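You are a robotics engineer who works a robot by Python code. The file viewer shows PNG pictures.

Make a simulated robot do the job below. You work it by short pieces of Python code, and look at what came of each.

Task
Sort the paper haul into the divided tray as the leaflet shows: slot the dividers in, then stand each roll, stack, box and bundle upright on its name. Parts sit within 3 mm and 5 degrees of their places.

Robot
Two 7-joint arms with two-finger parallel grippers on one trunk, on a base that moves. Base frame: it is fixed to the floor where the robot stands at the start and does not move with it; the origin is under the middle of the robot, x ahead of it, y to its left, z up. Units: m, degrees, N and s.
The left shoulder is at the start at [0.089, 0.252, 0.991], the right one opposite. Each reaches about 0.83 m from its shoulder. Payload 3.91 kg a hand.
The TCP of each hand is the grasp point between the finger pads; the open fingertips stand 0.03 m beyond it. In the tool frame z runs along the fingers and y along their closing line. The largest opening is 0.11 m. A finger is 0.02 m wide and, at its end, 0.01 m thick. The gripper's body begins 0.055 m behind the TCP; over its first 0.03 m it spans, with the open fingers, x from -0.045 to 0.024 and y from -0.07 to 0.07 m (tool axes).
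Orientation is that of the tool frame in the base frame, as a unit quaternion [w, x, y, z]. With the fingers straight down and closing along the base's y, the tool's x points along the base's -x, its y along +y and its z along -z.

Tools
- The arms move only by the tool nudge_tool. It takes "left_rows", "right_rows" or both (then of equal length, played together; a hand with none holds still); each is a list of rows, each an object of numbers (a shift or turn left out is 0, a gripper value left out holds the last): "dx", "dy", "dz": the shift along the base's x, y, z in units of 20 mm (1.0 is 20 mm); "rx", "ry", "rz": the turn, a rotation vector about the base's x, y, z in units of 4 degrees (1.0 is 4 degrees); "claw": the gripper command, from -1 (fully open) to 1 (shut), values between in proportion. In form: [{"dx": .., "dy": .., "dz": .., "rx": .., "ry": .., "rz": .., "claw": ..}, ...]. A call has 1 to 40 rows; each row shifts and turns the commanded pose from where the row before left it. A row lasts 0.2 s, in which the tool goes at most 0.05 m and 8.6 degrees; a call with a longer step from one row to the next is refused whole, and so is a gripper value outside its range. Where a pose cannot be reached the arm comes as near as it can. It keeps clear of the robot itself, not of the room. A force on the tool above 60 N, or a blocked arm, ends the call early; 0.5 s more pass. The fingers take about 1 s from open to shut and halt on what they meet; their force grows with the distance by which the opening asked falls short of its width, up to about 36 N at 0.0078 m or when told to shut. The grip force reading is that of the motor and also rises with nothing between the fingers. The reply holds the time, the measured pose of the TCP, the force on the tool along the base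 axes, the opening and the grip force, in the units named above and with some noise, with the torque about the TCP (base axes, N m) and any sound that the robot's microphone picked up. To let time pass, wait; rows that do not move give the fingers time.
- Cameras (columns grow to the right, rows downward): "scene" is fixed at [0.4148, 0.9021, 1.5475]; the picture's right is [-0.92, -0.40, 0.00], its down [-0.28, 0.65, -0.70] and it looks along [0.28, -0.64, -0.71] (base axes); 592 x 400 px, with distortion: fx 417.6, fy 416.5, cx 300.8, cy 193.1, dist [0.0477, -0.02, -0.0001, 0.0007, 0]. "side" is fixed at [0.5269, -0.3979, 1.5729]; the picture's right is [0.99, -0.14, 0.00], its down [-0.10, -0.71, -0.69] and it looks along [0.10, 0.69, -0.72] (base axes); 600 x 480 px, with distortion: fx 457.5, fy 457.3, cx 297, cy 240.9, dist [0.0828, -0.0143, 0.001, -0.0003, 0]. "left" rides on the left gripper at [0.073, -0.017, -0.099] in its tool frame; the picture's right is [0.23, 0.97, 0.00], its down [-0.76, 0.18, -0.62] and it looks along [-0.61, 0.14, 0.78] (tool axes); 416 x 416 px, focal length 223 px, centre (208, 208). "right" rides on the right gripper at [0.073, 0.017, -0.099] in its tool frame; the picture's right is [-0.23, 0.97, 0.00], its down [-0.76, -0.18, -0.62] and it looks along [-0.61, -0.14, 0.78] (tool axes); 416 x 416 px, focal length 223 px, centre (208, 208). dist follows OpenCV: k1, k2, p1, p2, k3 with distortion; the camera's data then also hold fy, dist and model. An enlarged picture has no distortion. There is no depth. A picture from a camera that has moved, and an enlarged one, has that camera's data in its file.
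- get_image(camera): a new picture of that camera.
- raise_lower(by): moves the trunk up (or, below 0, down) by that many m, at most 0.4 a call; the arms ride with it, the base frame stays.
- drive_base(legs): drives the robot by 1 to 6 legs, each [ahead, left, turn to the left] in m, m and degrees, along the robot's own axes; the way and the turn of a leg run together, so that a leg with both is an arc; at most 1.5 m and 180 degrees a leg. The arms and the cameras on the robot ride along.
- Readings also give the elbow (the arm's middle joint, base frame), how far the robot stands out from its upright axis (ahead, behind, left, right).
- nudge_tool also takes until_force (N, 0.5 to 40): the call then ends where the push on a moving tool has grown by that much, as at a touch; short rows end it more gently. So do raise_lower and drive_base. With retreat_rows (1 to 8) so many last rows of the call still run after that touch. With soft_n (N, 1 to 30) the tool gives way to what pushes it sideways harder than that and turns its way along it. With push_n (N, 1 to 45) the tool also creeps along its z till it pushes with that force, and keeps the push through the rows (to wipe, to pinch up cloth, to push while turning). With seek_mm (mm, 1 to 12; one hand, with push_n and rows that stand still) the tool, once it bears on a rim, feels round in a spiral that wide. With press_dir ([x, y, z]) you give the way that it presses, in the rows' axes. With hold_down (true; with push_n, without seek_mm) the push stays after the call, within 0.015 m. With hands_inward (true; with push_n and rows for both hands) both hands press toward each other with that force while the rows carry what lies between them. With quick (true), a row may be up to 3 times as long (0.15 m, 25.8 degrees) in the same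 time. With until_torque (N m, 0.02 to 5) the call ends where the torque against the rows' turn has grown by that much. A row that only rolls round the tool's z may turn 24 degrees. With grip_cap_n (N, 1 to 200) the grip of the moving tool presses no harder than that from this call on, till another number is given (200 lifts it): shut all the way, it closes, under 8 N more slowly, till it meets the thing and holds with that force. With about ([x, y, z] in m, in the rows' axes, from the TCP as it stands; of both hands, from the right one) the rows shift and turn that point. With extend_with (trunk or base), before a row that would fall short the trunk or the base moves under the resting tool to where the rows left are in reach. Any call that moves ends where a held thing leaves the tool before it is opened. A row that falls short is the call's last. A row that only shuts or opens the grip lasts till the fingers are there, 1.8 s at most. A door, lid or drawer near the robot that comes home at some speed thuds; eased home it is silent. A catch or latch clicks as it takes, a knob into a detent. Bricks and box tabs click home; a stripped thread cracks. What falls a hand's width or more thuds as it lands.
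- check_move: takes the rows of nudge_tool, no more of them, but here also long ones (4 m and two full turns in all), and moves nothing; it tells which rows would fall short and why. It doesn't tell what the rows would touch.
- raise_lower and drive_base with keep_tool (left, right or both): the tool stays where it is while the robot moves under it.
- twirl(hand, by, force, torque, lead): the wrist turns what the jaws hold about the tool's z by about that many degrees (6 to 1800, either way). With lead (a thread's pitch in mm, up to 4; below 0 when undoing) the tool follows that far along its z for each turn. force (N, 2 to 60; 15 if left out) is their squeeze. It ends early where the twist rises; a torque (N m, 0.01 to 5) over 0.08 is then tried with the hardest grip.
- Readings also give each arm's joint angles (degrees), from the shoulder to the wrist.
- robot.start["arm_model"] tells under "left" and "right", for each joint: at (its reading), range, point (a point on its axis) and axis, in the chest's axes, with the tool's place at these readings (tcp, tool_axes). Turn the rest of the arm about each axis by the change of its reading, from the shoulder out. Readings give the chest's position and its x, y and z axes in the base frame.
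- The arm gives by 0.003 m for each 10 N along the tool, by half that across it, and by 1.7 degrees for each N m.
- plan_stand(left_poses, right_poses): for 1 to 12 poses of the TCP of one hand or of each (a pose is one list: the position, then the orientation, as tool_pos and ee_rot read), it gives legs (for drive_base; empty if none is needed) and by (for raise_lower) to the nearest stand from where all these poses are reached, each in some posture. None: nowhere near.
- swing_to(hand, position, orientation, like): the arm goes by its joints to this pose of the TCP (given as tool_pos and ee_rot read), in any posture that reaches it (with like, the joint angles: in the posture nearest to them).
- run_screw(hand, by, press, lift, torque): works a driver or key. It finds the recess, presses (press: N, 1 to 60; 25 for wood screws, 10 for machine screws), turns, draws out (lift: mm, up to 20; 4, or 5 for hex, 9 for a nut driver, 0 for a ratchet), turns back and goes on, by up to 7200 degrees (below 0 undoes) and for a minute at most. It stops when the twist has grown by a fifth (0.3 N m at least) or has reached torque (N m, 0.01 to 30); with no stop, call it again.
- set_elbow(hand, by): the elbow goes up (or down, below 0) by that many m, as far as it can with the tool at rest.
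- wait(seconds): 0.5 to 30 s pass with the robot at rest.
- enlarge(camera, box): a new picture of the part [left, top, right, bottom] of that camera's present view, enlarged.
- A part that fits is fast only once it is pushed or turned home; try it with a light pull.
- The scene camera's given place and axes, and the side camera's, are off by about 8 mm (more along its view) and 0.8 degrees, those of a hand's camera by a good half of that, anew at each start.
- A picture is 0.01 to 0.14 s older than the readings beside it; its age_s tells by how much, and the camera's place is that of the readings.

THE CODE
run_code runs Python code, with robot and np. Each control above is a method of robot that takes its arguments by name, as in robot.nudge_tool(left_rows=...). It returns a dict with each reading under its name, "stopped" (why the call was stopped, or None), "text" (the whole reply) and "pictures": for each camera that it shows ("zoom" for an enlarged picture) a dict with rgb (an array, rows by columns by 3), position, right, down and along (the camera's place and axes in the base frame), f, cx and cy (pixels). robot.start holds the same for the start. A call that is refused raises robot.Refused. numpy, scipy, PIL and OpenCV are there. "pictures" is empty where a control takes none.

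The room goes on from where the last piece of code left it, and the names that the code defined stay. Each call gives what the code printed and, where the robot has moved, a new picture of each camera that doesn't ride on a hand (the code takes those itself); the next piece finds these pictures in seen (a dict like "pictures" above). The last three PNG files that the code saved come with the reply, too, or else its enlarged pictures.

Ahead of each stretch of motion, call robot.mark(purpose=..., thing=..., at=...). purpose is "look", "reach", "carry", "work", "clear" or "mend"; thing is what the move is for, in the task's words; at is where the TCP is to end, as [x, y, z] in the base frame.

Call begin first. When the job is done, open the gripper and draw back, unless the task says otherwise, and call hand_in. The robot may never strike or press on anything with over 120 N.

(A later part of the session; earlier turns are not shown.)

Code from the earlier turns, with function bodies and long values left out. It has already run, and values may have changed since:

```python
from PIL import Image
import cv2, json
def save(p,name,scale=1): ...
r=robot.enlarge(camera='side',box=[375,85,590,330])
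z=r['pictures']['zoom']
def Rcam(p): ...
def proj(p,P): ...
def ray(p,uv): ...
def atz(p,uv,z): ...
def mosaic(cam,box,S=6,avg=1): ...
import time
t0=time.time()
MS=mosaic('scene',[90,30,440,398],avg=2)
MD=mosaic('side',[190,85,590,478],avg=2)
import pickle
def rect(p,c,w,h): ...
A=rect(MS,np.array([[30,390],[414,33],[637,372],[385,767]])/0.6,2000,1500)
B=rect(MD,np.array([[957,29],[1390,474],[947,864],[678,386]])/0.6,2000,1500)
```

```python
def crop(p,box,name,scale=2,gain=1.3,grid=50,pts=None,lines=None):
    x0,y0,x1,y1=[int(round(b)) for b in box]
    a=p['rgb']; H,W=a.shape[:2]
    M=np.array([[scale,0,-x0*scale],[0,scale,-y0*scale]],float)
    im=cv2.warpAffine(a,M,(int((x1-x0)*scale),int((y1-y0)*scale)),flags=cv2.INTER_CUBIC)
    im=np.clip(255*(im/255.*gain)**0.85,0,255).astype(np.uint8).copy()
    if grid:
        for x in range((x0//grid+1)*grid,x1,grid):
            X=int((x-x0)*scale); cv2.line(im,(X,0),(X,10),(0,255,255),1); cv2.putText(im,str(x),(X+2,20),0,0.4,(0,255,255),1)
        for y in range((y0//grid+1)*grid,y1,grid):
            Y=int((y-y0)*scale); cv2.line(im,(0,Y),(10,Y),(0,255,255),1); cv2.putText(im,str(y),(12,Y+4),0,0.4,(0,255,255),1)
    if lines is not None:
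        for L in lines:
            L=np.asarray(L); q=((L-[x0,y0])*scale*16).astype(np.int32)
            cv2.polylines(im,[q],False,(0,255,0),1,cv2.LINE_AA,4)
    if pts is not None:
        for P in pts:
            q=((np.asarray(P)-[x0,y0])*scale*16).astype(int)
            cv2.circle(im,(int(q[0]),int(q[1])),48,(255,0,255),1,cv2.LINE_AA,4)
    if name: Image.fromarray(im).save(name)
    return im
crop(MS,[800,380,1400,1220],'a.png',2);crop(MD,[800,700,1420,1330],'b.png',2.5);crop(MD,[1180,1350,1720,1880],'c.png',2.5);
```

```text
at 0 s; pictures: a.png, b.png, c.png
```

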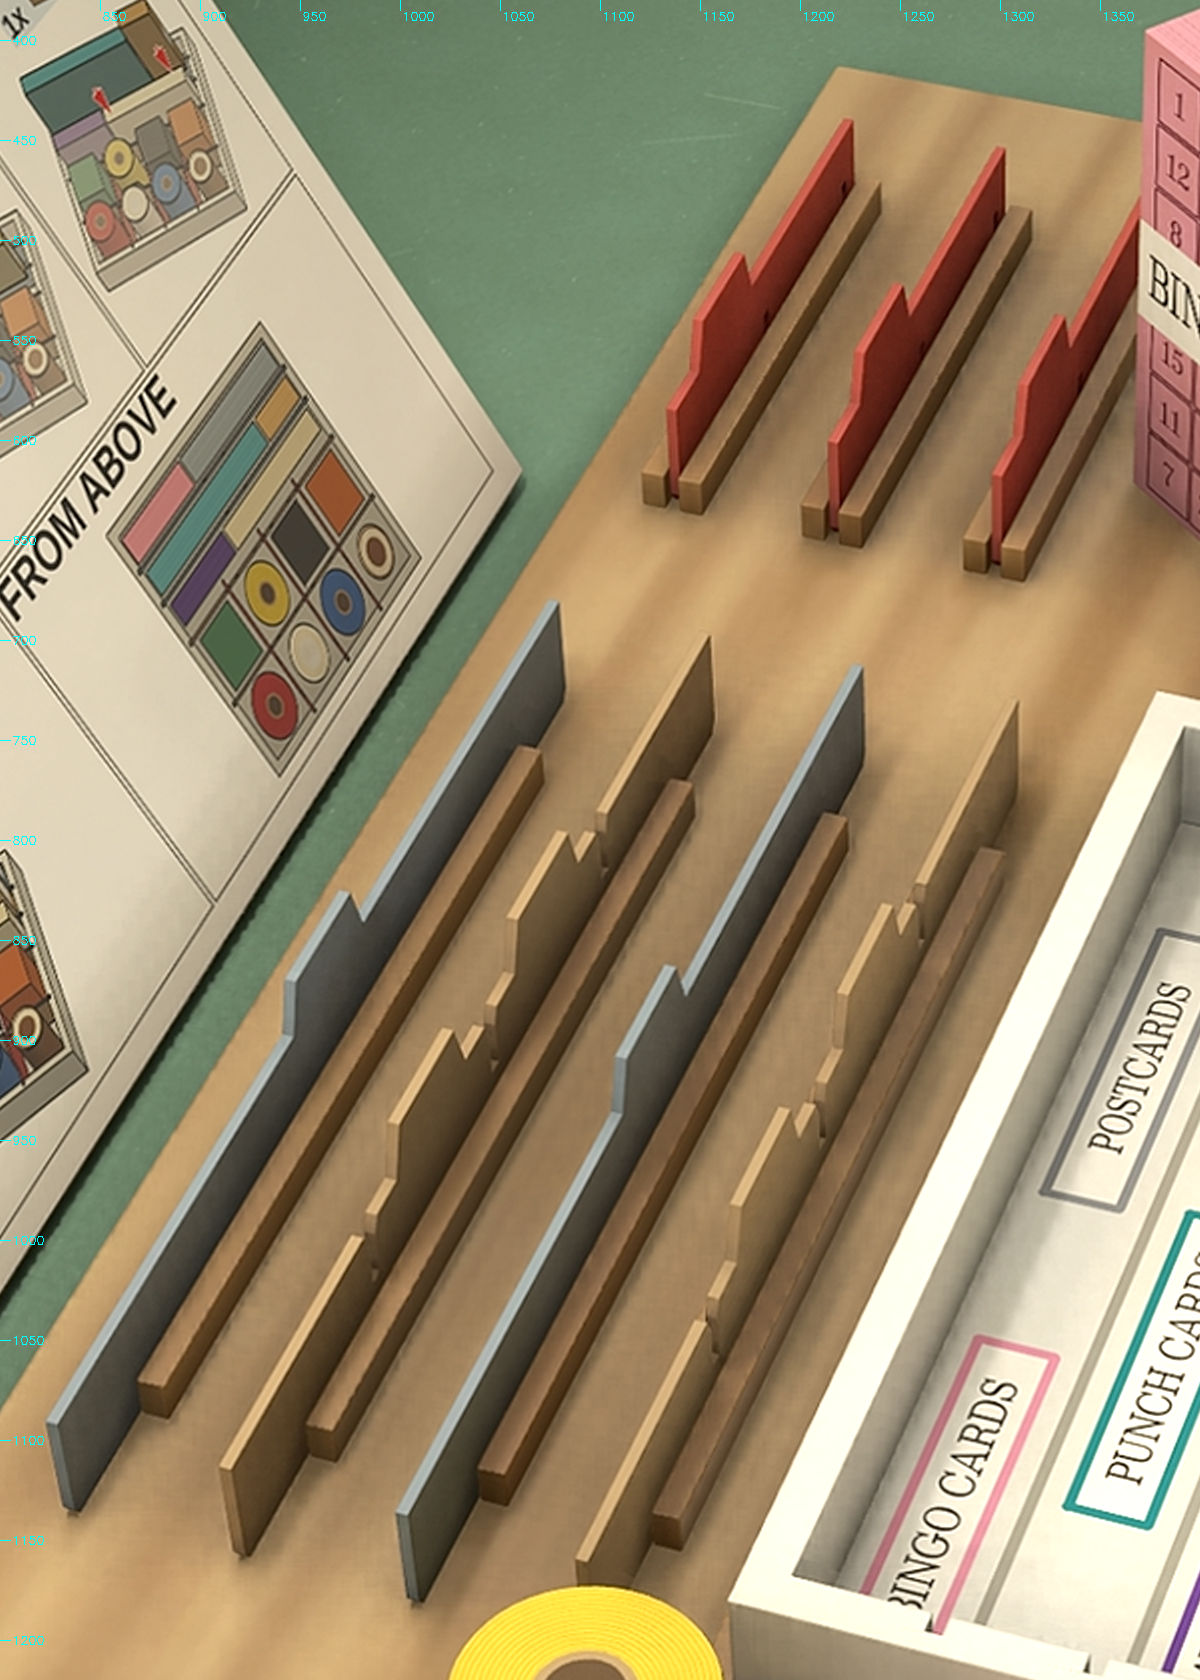

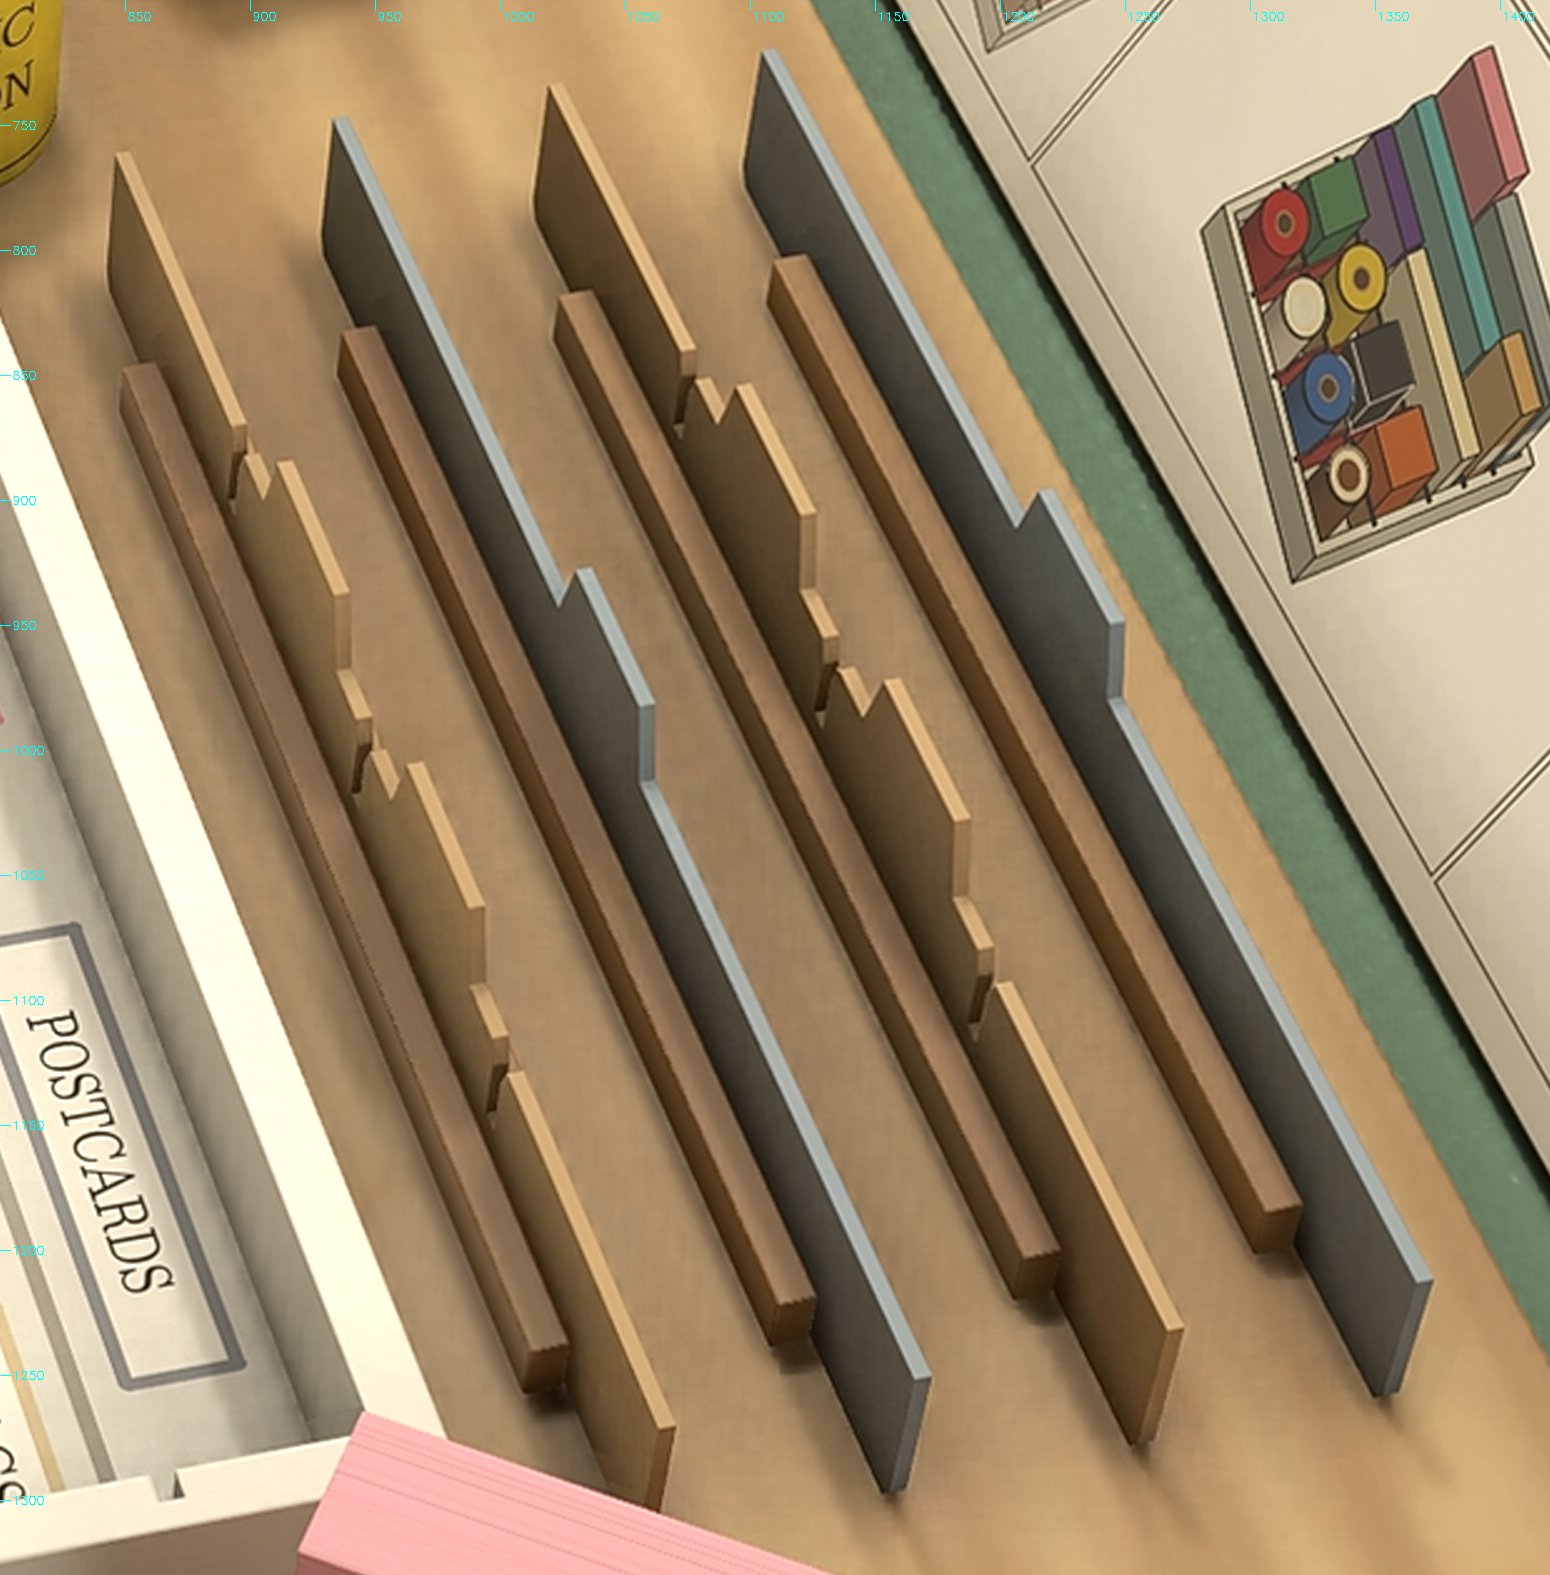

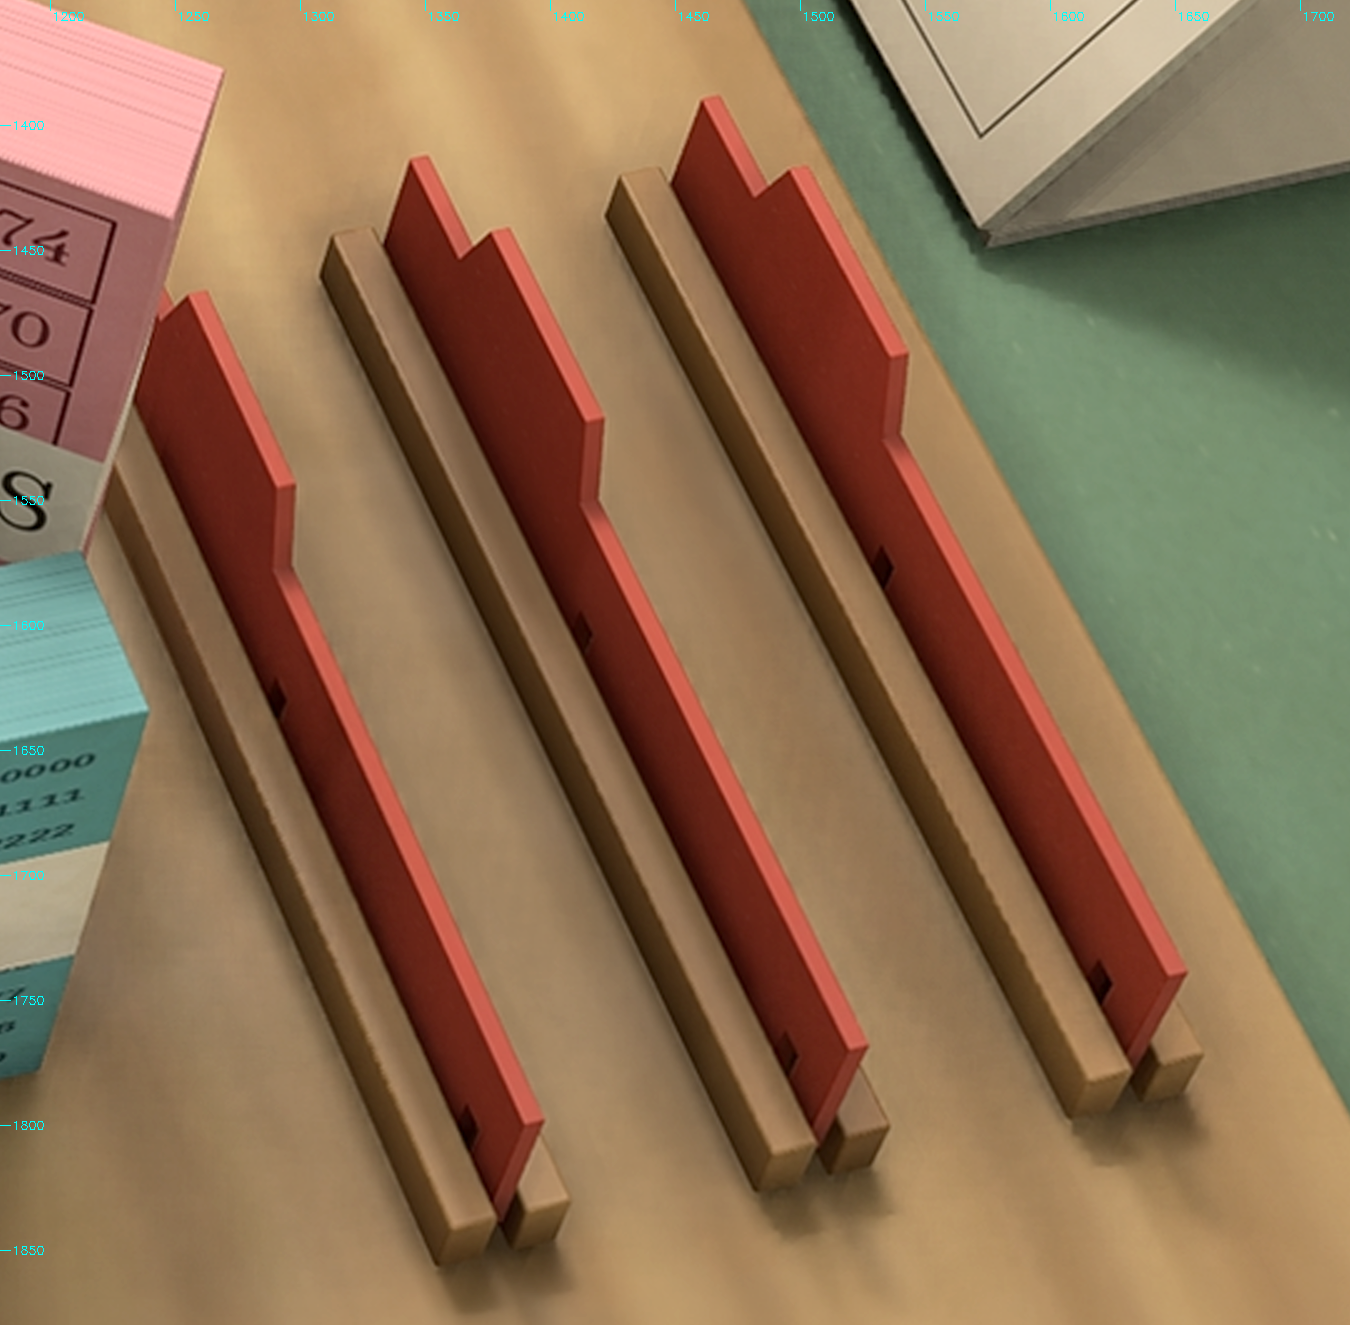

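```python
crop(MS,[1130,700,1950,1430],'a.png',2,gain=1.0);crop(MD,[170,730,1000,1520],'b.png',2,gain=1.0);
```

```text
at 0 s; pictures: a.png, b.png
```

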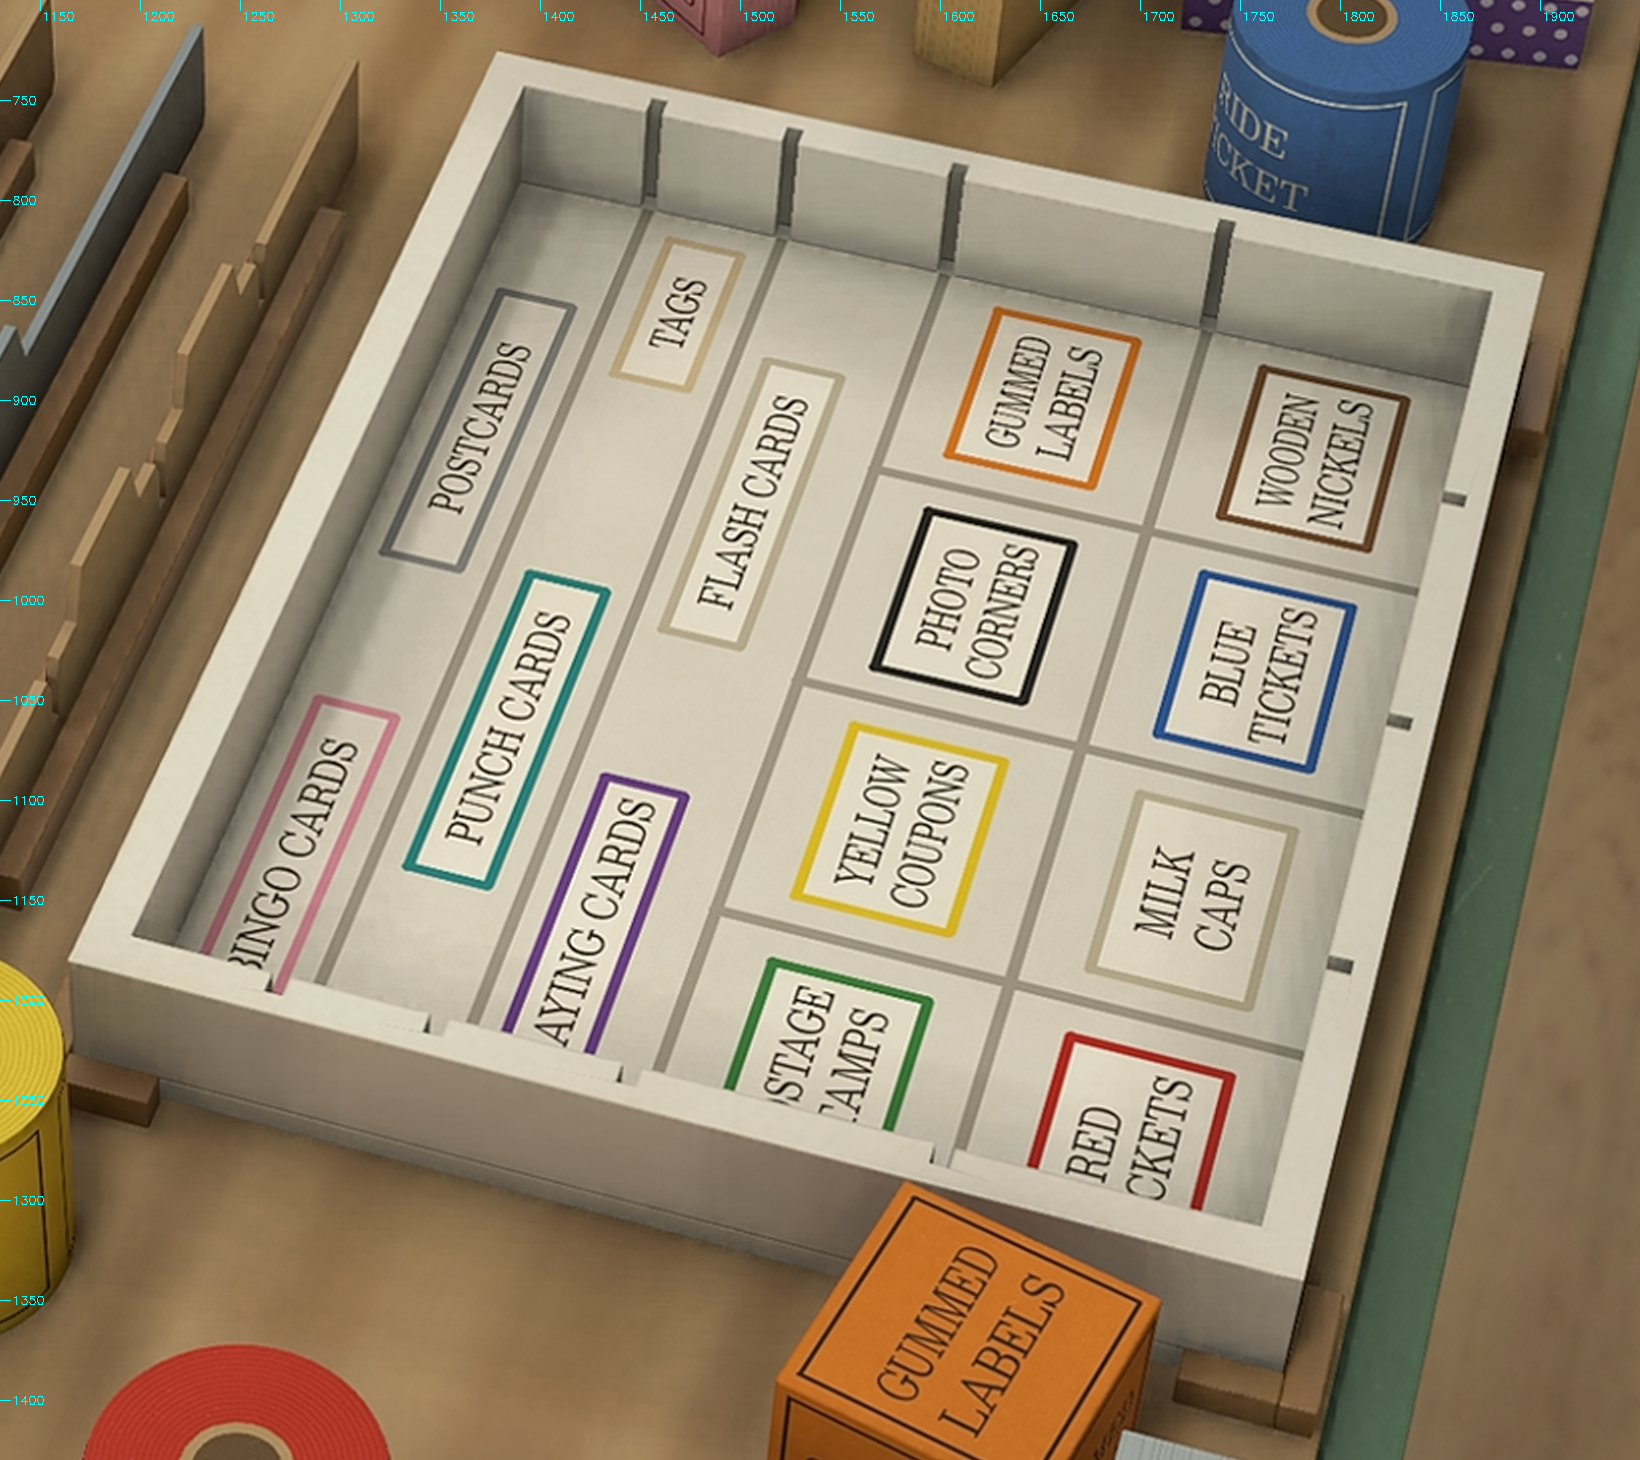

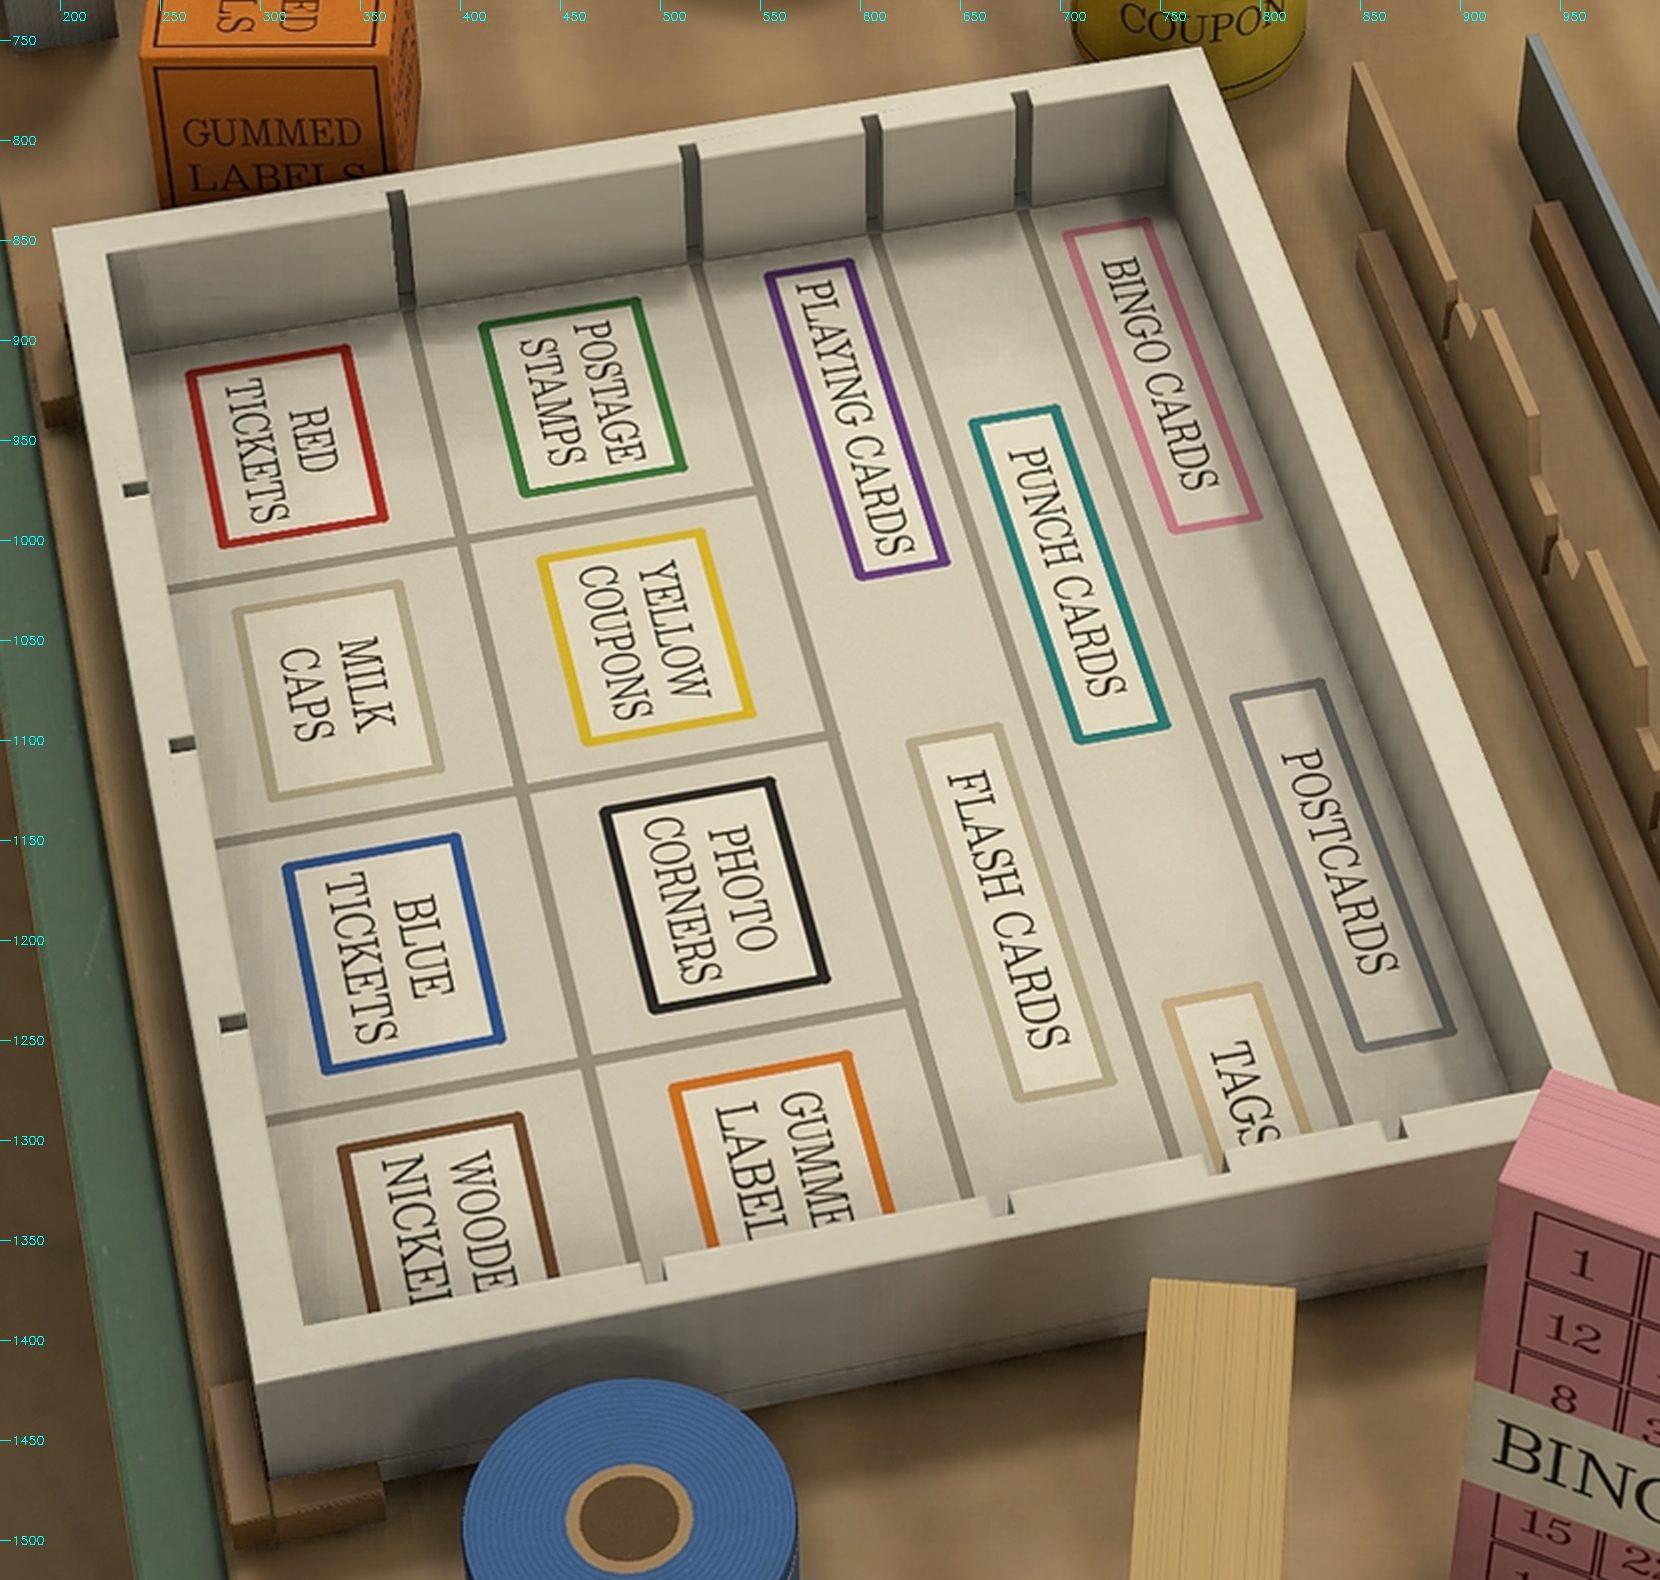

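```python
L0=robot.get_image(camera='left'); R0=robot.get_image(camera='right')
print(L0['text']); 
L0=L0['pictures']['left'];R0=R0['pictures']['right']
print({k:v for k,v in L0.items() if k!='rgb'});print({k:v for k,v in R0.items() if k!='rgb'})
im=np.hstack([L0['rgb'],R0['rgb']]); Image.fromarray(im).resize((1664,832),Image.LANCZOS).save('a.png')
z1=robot.enlarge(camera='scene',box=[440,60,560,250])['pictures']['zoom']; save(z1,'b.png',2)
z2=robot.enlarge(camera='side',box=[80,60,180,160])['pictures']['zoom']; save(z2,'c.png',2)
```

```text
taken
{'position': array([0.2494, 0.3634, 1.1866]), 'right': array([-2.271e-01,  9.739e-01,  6.000e-04]), 'down': array([0.7623, 0.1774, 0.6223]), 'along': array([ 0.606 ,  0.1418, -0.7827]), 'f': 222.6, 'cx': 208.0, 'cy': 208.0, 'age_s': 0.036}
{'position': array([0.2882, 0.0781, 1.1537]), 'right': array([2.263e-01, 9.741e-01, 2.000e-04]), 'down': array([ 0.7617, -0.1771,  0.6232]), 'along': array([ 0.6071, -0.1409, -0.782 ]), 'f': 222.6, 'cx': 208.0, 'cy': 208.0, 'age_s': 0.035}
at 0 s; pictures: a.png, b.png, c.png
```

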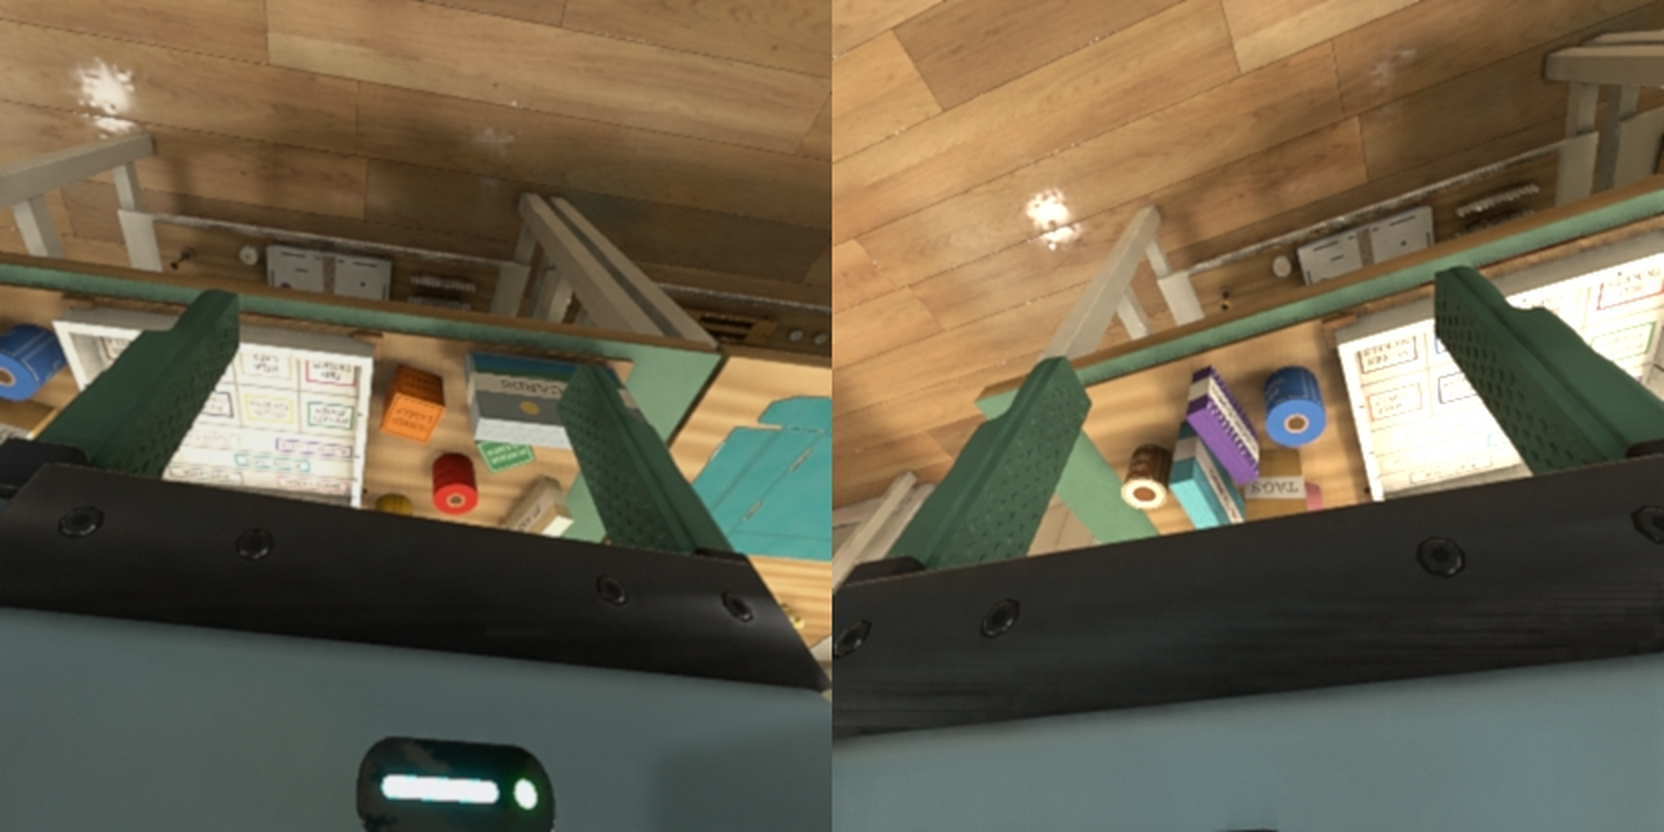

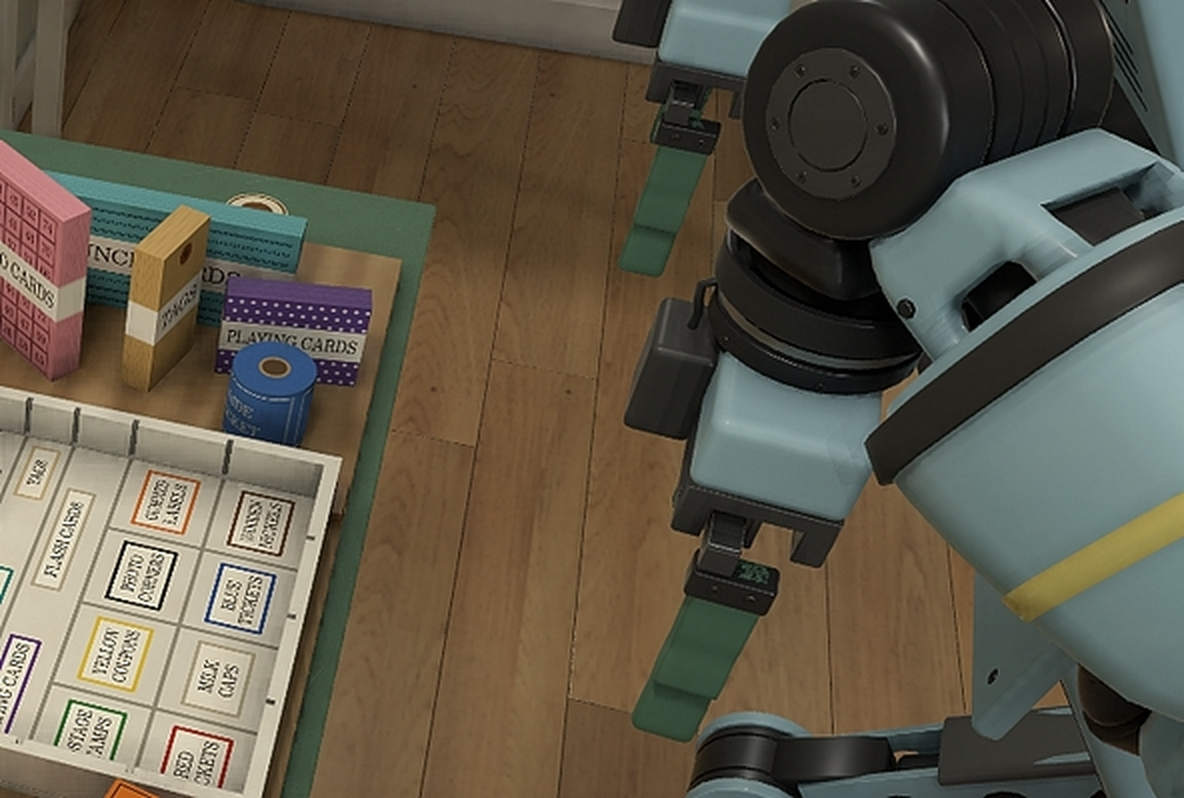

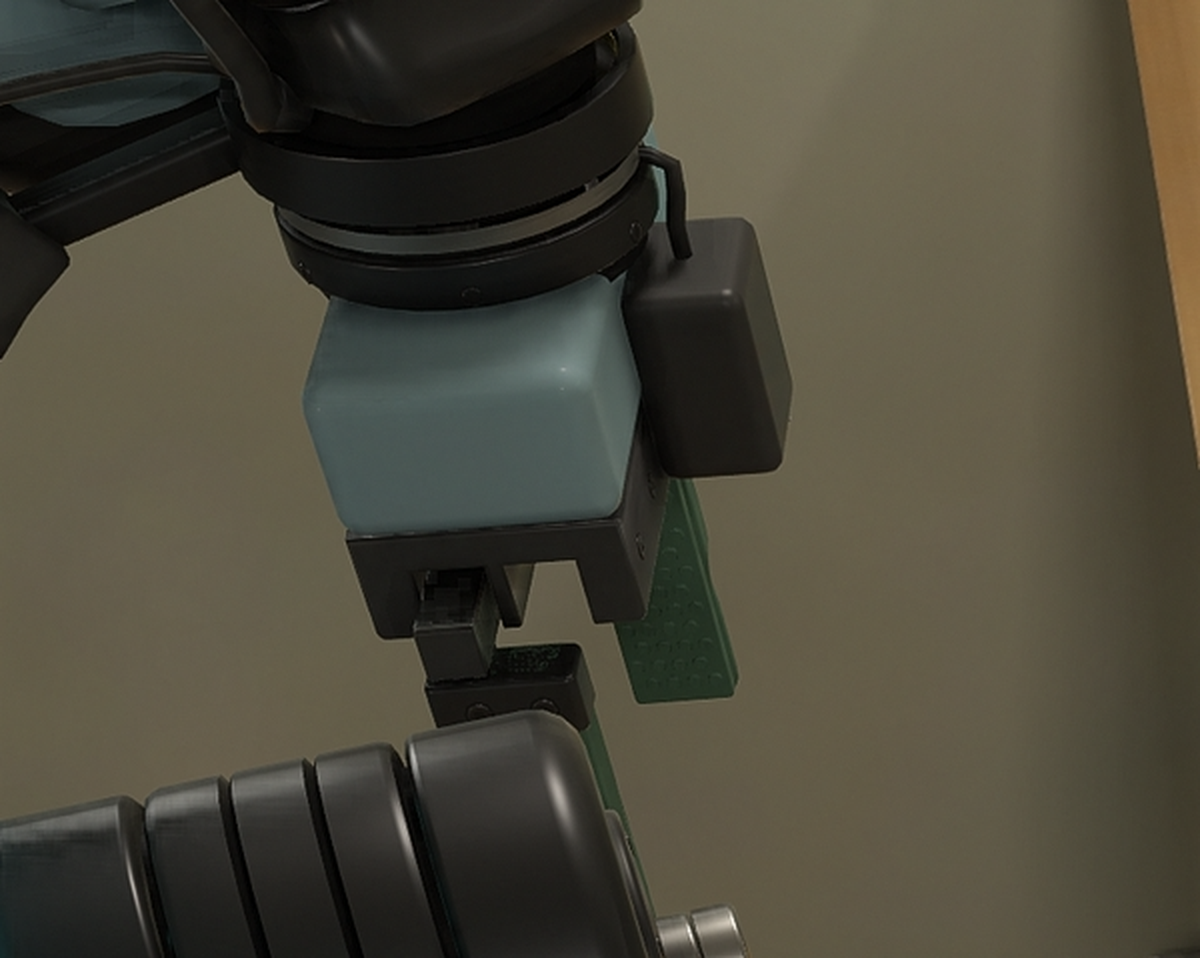

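```python
np.set_printoptions(precision=4,suppress=True,linewidth=150)
def tri(obs):
    A=np.zeros((3,3));b=np.zeros(3)
    for p,uv in obs:
        d=ray(p,uv);d/=np.linalg.norm(d);M=np.eye(3)-np.outer(d,d);A+=M;b+=M@np.array(p['position'])
    X=np.linalg.solve(A,b)
    e=[]
    for p,uv in obs:
        d=ray(p,uv);d/=np.linalg.norm(d);v=X-np.array(p['position']);e.append(np.linalg.norm(v-d*(v@d)))
    return X,np.array(e)
sa=lambda X,Y:(1130+X/2,700+Y/2); sb=lambda X,Y:(170+X/2,730+Y/2)
sa2=lambda X,Y:(800+X/2,380+Y/2); sb2=lambda X,Y:(800+X/2.5,700+Y/2.5); sc2=lambda X,Y:(1180+X/2.5,1350+Y/2.5)
s6=lambda X,Y:(X/0.6,Y/0.6)
C={'o_nl':(sa(1304,1281),sb(53,229)),'o_fl':(sa(69,960),sb(1200,47)),'o_nr':(sa(1543,272),sb(254,1383)),
'i_nl':(sa(1262,1225),sb(106,254)),'i_fl':(sa(132,936),sb(1169,85)),'i_nr':(sa(1492,291),sb(303,1325)),
'x1':(sa(1149,529),sb(587,1063)),'x2':(sa(1083,748),sb(523,792)),'x3':(sa(1012,983),sb(463,541)),
'b_fl':(s6(250,1025),s6(578,241)),'b_fr':(s6(731,248),s6(1085,1181)),'b_nr':(s6(1191,333),s6(252,1385)),'b_nl':(s6(979,1268),s6(72,311)),
'g2_r':(sa2(553,602),sb2(1424,1281)),'g2_l':(sa2(53,1421),sb2(769,50)),
'g1_r':(sa2(857,666),sb2(922,1378)),'g1_l':(sa2(403,1513),sb2(341,118)),
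'b2_r':(sa2(705,636),sb2(1175,1329)),'b2_l':(sa2(227,1469),sb2(556,85)),
'b1_r':(sa2(1013,701),sb2(667,1428)),'b1_l':(sa2(582,1561),sb2(123,153)),
'g2_tr':(sa2(344,892),sb2(1116,624)),'g2_tl':(sa2(290,980),sb2(1048,490)),
'r3_r':(sa2(848,120),sc2(1177,972)),'r3_l':(sa2(672,408),sc2(711,97)),
'r2_r':(sa2(1000,149),sc2(858,1047)),'r2_l':(sa2(834,442),sc2(420,157)),
'leaf_tl':(s6(30,390),s6(957,29)),'leaf_tr':(s6(414,33),s6(1390,474)),
}
for k,(a,b) in C.items():
    X,e=tri([(MS,a),(MD,b)]);print(k,X,e)
for i in range(4):
    r=robot.get_image(camera='left'); print(r.keys(), r['pictures']['left']['position'],r['pictures']['left']['along'])
```

```text
o_nl [0.4602 0.3619 0.8526] [0.0034 0.0034]
o_fl [0.6833 0.3808 0.8531] [0.003 0.003]
o_nr [0.4834 0.0957 0.8553] [0.0044 0.0044]
i_nl [0.4699 0.3534 0.8529] [0.0034 0.0034]
i_fl [0.6754 0.371  0.8529] [0.0032 0.0032]
i_nr [0.4916 0.1055 0.8553] [0.0044 0.0044]
x1 [0.5412 0.1714 0.8274] [0.0043 0.0043]
x2 [0.5359 0.2336 0.8262] [0.0041 0.0041]
x3 [0.5304 0.2959 0.8258] [0.0038 0.0038]
b_fl [0.8226 0.6473 0.8183] [0.0034 0.0034]
b_fr [ 0.8887 -0.1233  0.8259] [0.0032 0.0032]
b_nr [ 0.4978 -0.1574  0.8246] [0.0055 0.0055]
b_nl [0.4295 0.6141 0.8184] [0.0028 0.0028]
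g2_r [0.8428 0.1319 0.8499] [0.0033 0.0033]
g2_l [0.8207 0.3872 0.8476] [0.003 0.003]
g1_r [0.772  0.1256 0.8498] [0.0035 0.0035]
g1_l [0.7499 0.3813 0.8473] [0.0031 0.0031]
b2_r [0.8073 0.1289 0.8495] [0.0036 0.0036]
b2_l [0.7852 0.3843 0.847 ] [0.0032 0.0032]
b1_r [0.7366 0.1226 0.8494] [0.0038 0.0038]
b1_l [0.7144 0.3784 0.847 ] [0.0031 0.0031]
g2_tr [0.8332 0.2457 0.8604] [0.003 0.003]
g2_tl [0.8309 0.2733 0.8602] [0.0032 0.0032]
r3_r [ 0.8592 -0.0642  0.8531] [0.0038 0.0038]
r3_l [0.8487 0.0586 0.8516] [0.0036 0.0036]
r2_r [ 0.82   -0.0678  0.8528] [0.0039 0.0039]
r2_l [0.8095 0.0552 0.8513] [0.0038 0.0038]
leaf_tl [1.0055 0.4862 1.0693] [0.0019 0.0019]
leaf_tr [1.0396 0.0693 1.0743] [0.0022 0.0022]
dict_keys(['stopped', 'text', 'taken', 'pictures']) [0.2494 0.3634 1.1866] [ 0.606   0.1418 -0.7827]
dict_keys(['stopped', 'text', 'taken', 'pictures']) [0.2494 0.3634 1.1866] [ 0.606   0.1418 -0.7827]
dict_keys(['stopped', 'text', 'taken', 'pictures']) [0.2494 0.3634 1.1866] [ 0.606   0.1418 -0.7827]
dict_keys(['stopped', 'text', 'taken', 'pictures']) [0.2494 0.3634 1.1866] [ 0.606   0.1418 -0.7827]
at 0 s; pictures: none, as the robot has not moved
```

```python
from scipy.spatial.transform import Rotation as Rot
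from scipy.optimize import least_squares
def q2R(q): return Rot.from_quat([q[1],q[2],q[3],q[0]]).as_matrix()
def R2q(R):
    x,y,z,w=Rot.from_matrix(R).as_quat(); return [float(w),float(x),float(y),float(z)]
DIM={'scene':(592,400),'side':(600,480),'left':(416,416),'right':(416,416)}
def zoom(cam,cu,cv,S=6):
    W,H=DIM[cam]; bw,bh=W/S,H/S
    x=float(np.clip(cu-bw/2,0,W-bw)); y=float(np.clip(cv-bh/2,0,H-bh))
    z=robot.enlarge(camera=cam,box=[x,y,x+bw,y+bh])['pictures']['zoom']; z=dict(z); z['cam']=cam; return z
MS['cam']='scene';MD['cam']='side'
F0=[zoom('scene',492,222),zoom('scene',485,108),zoom('side',140,125)]
def fingerlines(p,R,w,t=0.01,hw=0.01,zt=0.03):
    out=[]
    for s in(1,-1):
        for yy in (w/2,w/2+t):
            P=np.array([[-hw,s*yy,-0.02],[-hw,s*yy,zt],[hw,s*yy,zt],[hw,s*yy,-0.02]])
            out.append(P@R.T+p)
    return out
S0=robot.start
ims=[]
for z,h in zip(F0,['left','right','left']):
    print({k:v for k,v in z.items() if k in('f','cx','cy')},z['rgb'].shape)
    Ls=[proj(z,L) for L in fingerlines(np.array(S0[h+'_tool_pos']),q2R(S0[h+'_ee_rot']),0.11)]
    ims.append(crop(z,[100,0,500,400],None,3,gain=2,lines=Ls))
for im,n in zip(ims,'abc'): Image.fromarray(im).save(n+'.png')
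```

```text
{'f': 2509.2, 'cx': -839.6, 'cy': 26.4} (399, 592, 3)
{'f': 2506.0, 'cx': -795.8, 'cy': 706.2} (399, 592, 3)
{'f': 2759.7, 'cx': 1231.8, 'cy': 929.2} (479, 600, 3)
at 0 s; pictures: a.png, b.png, c.png
```

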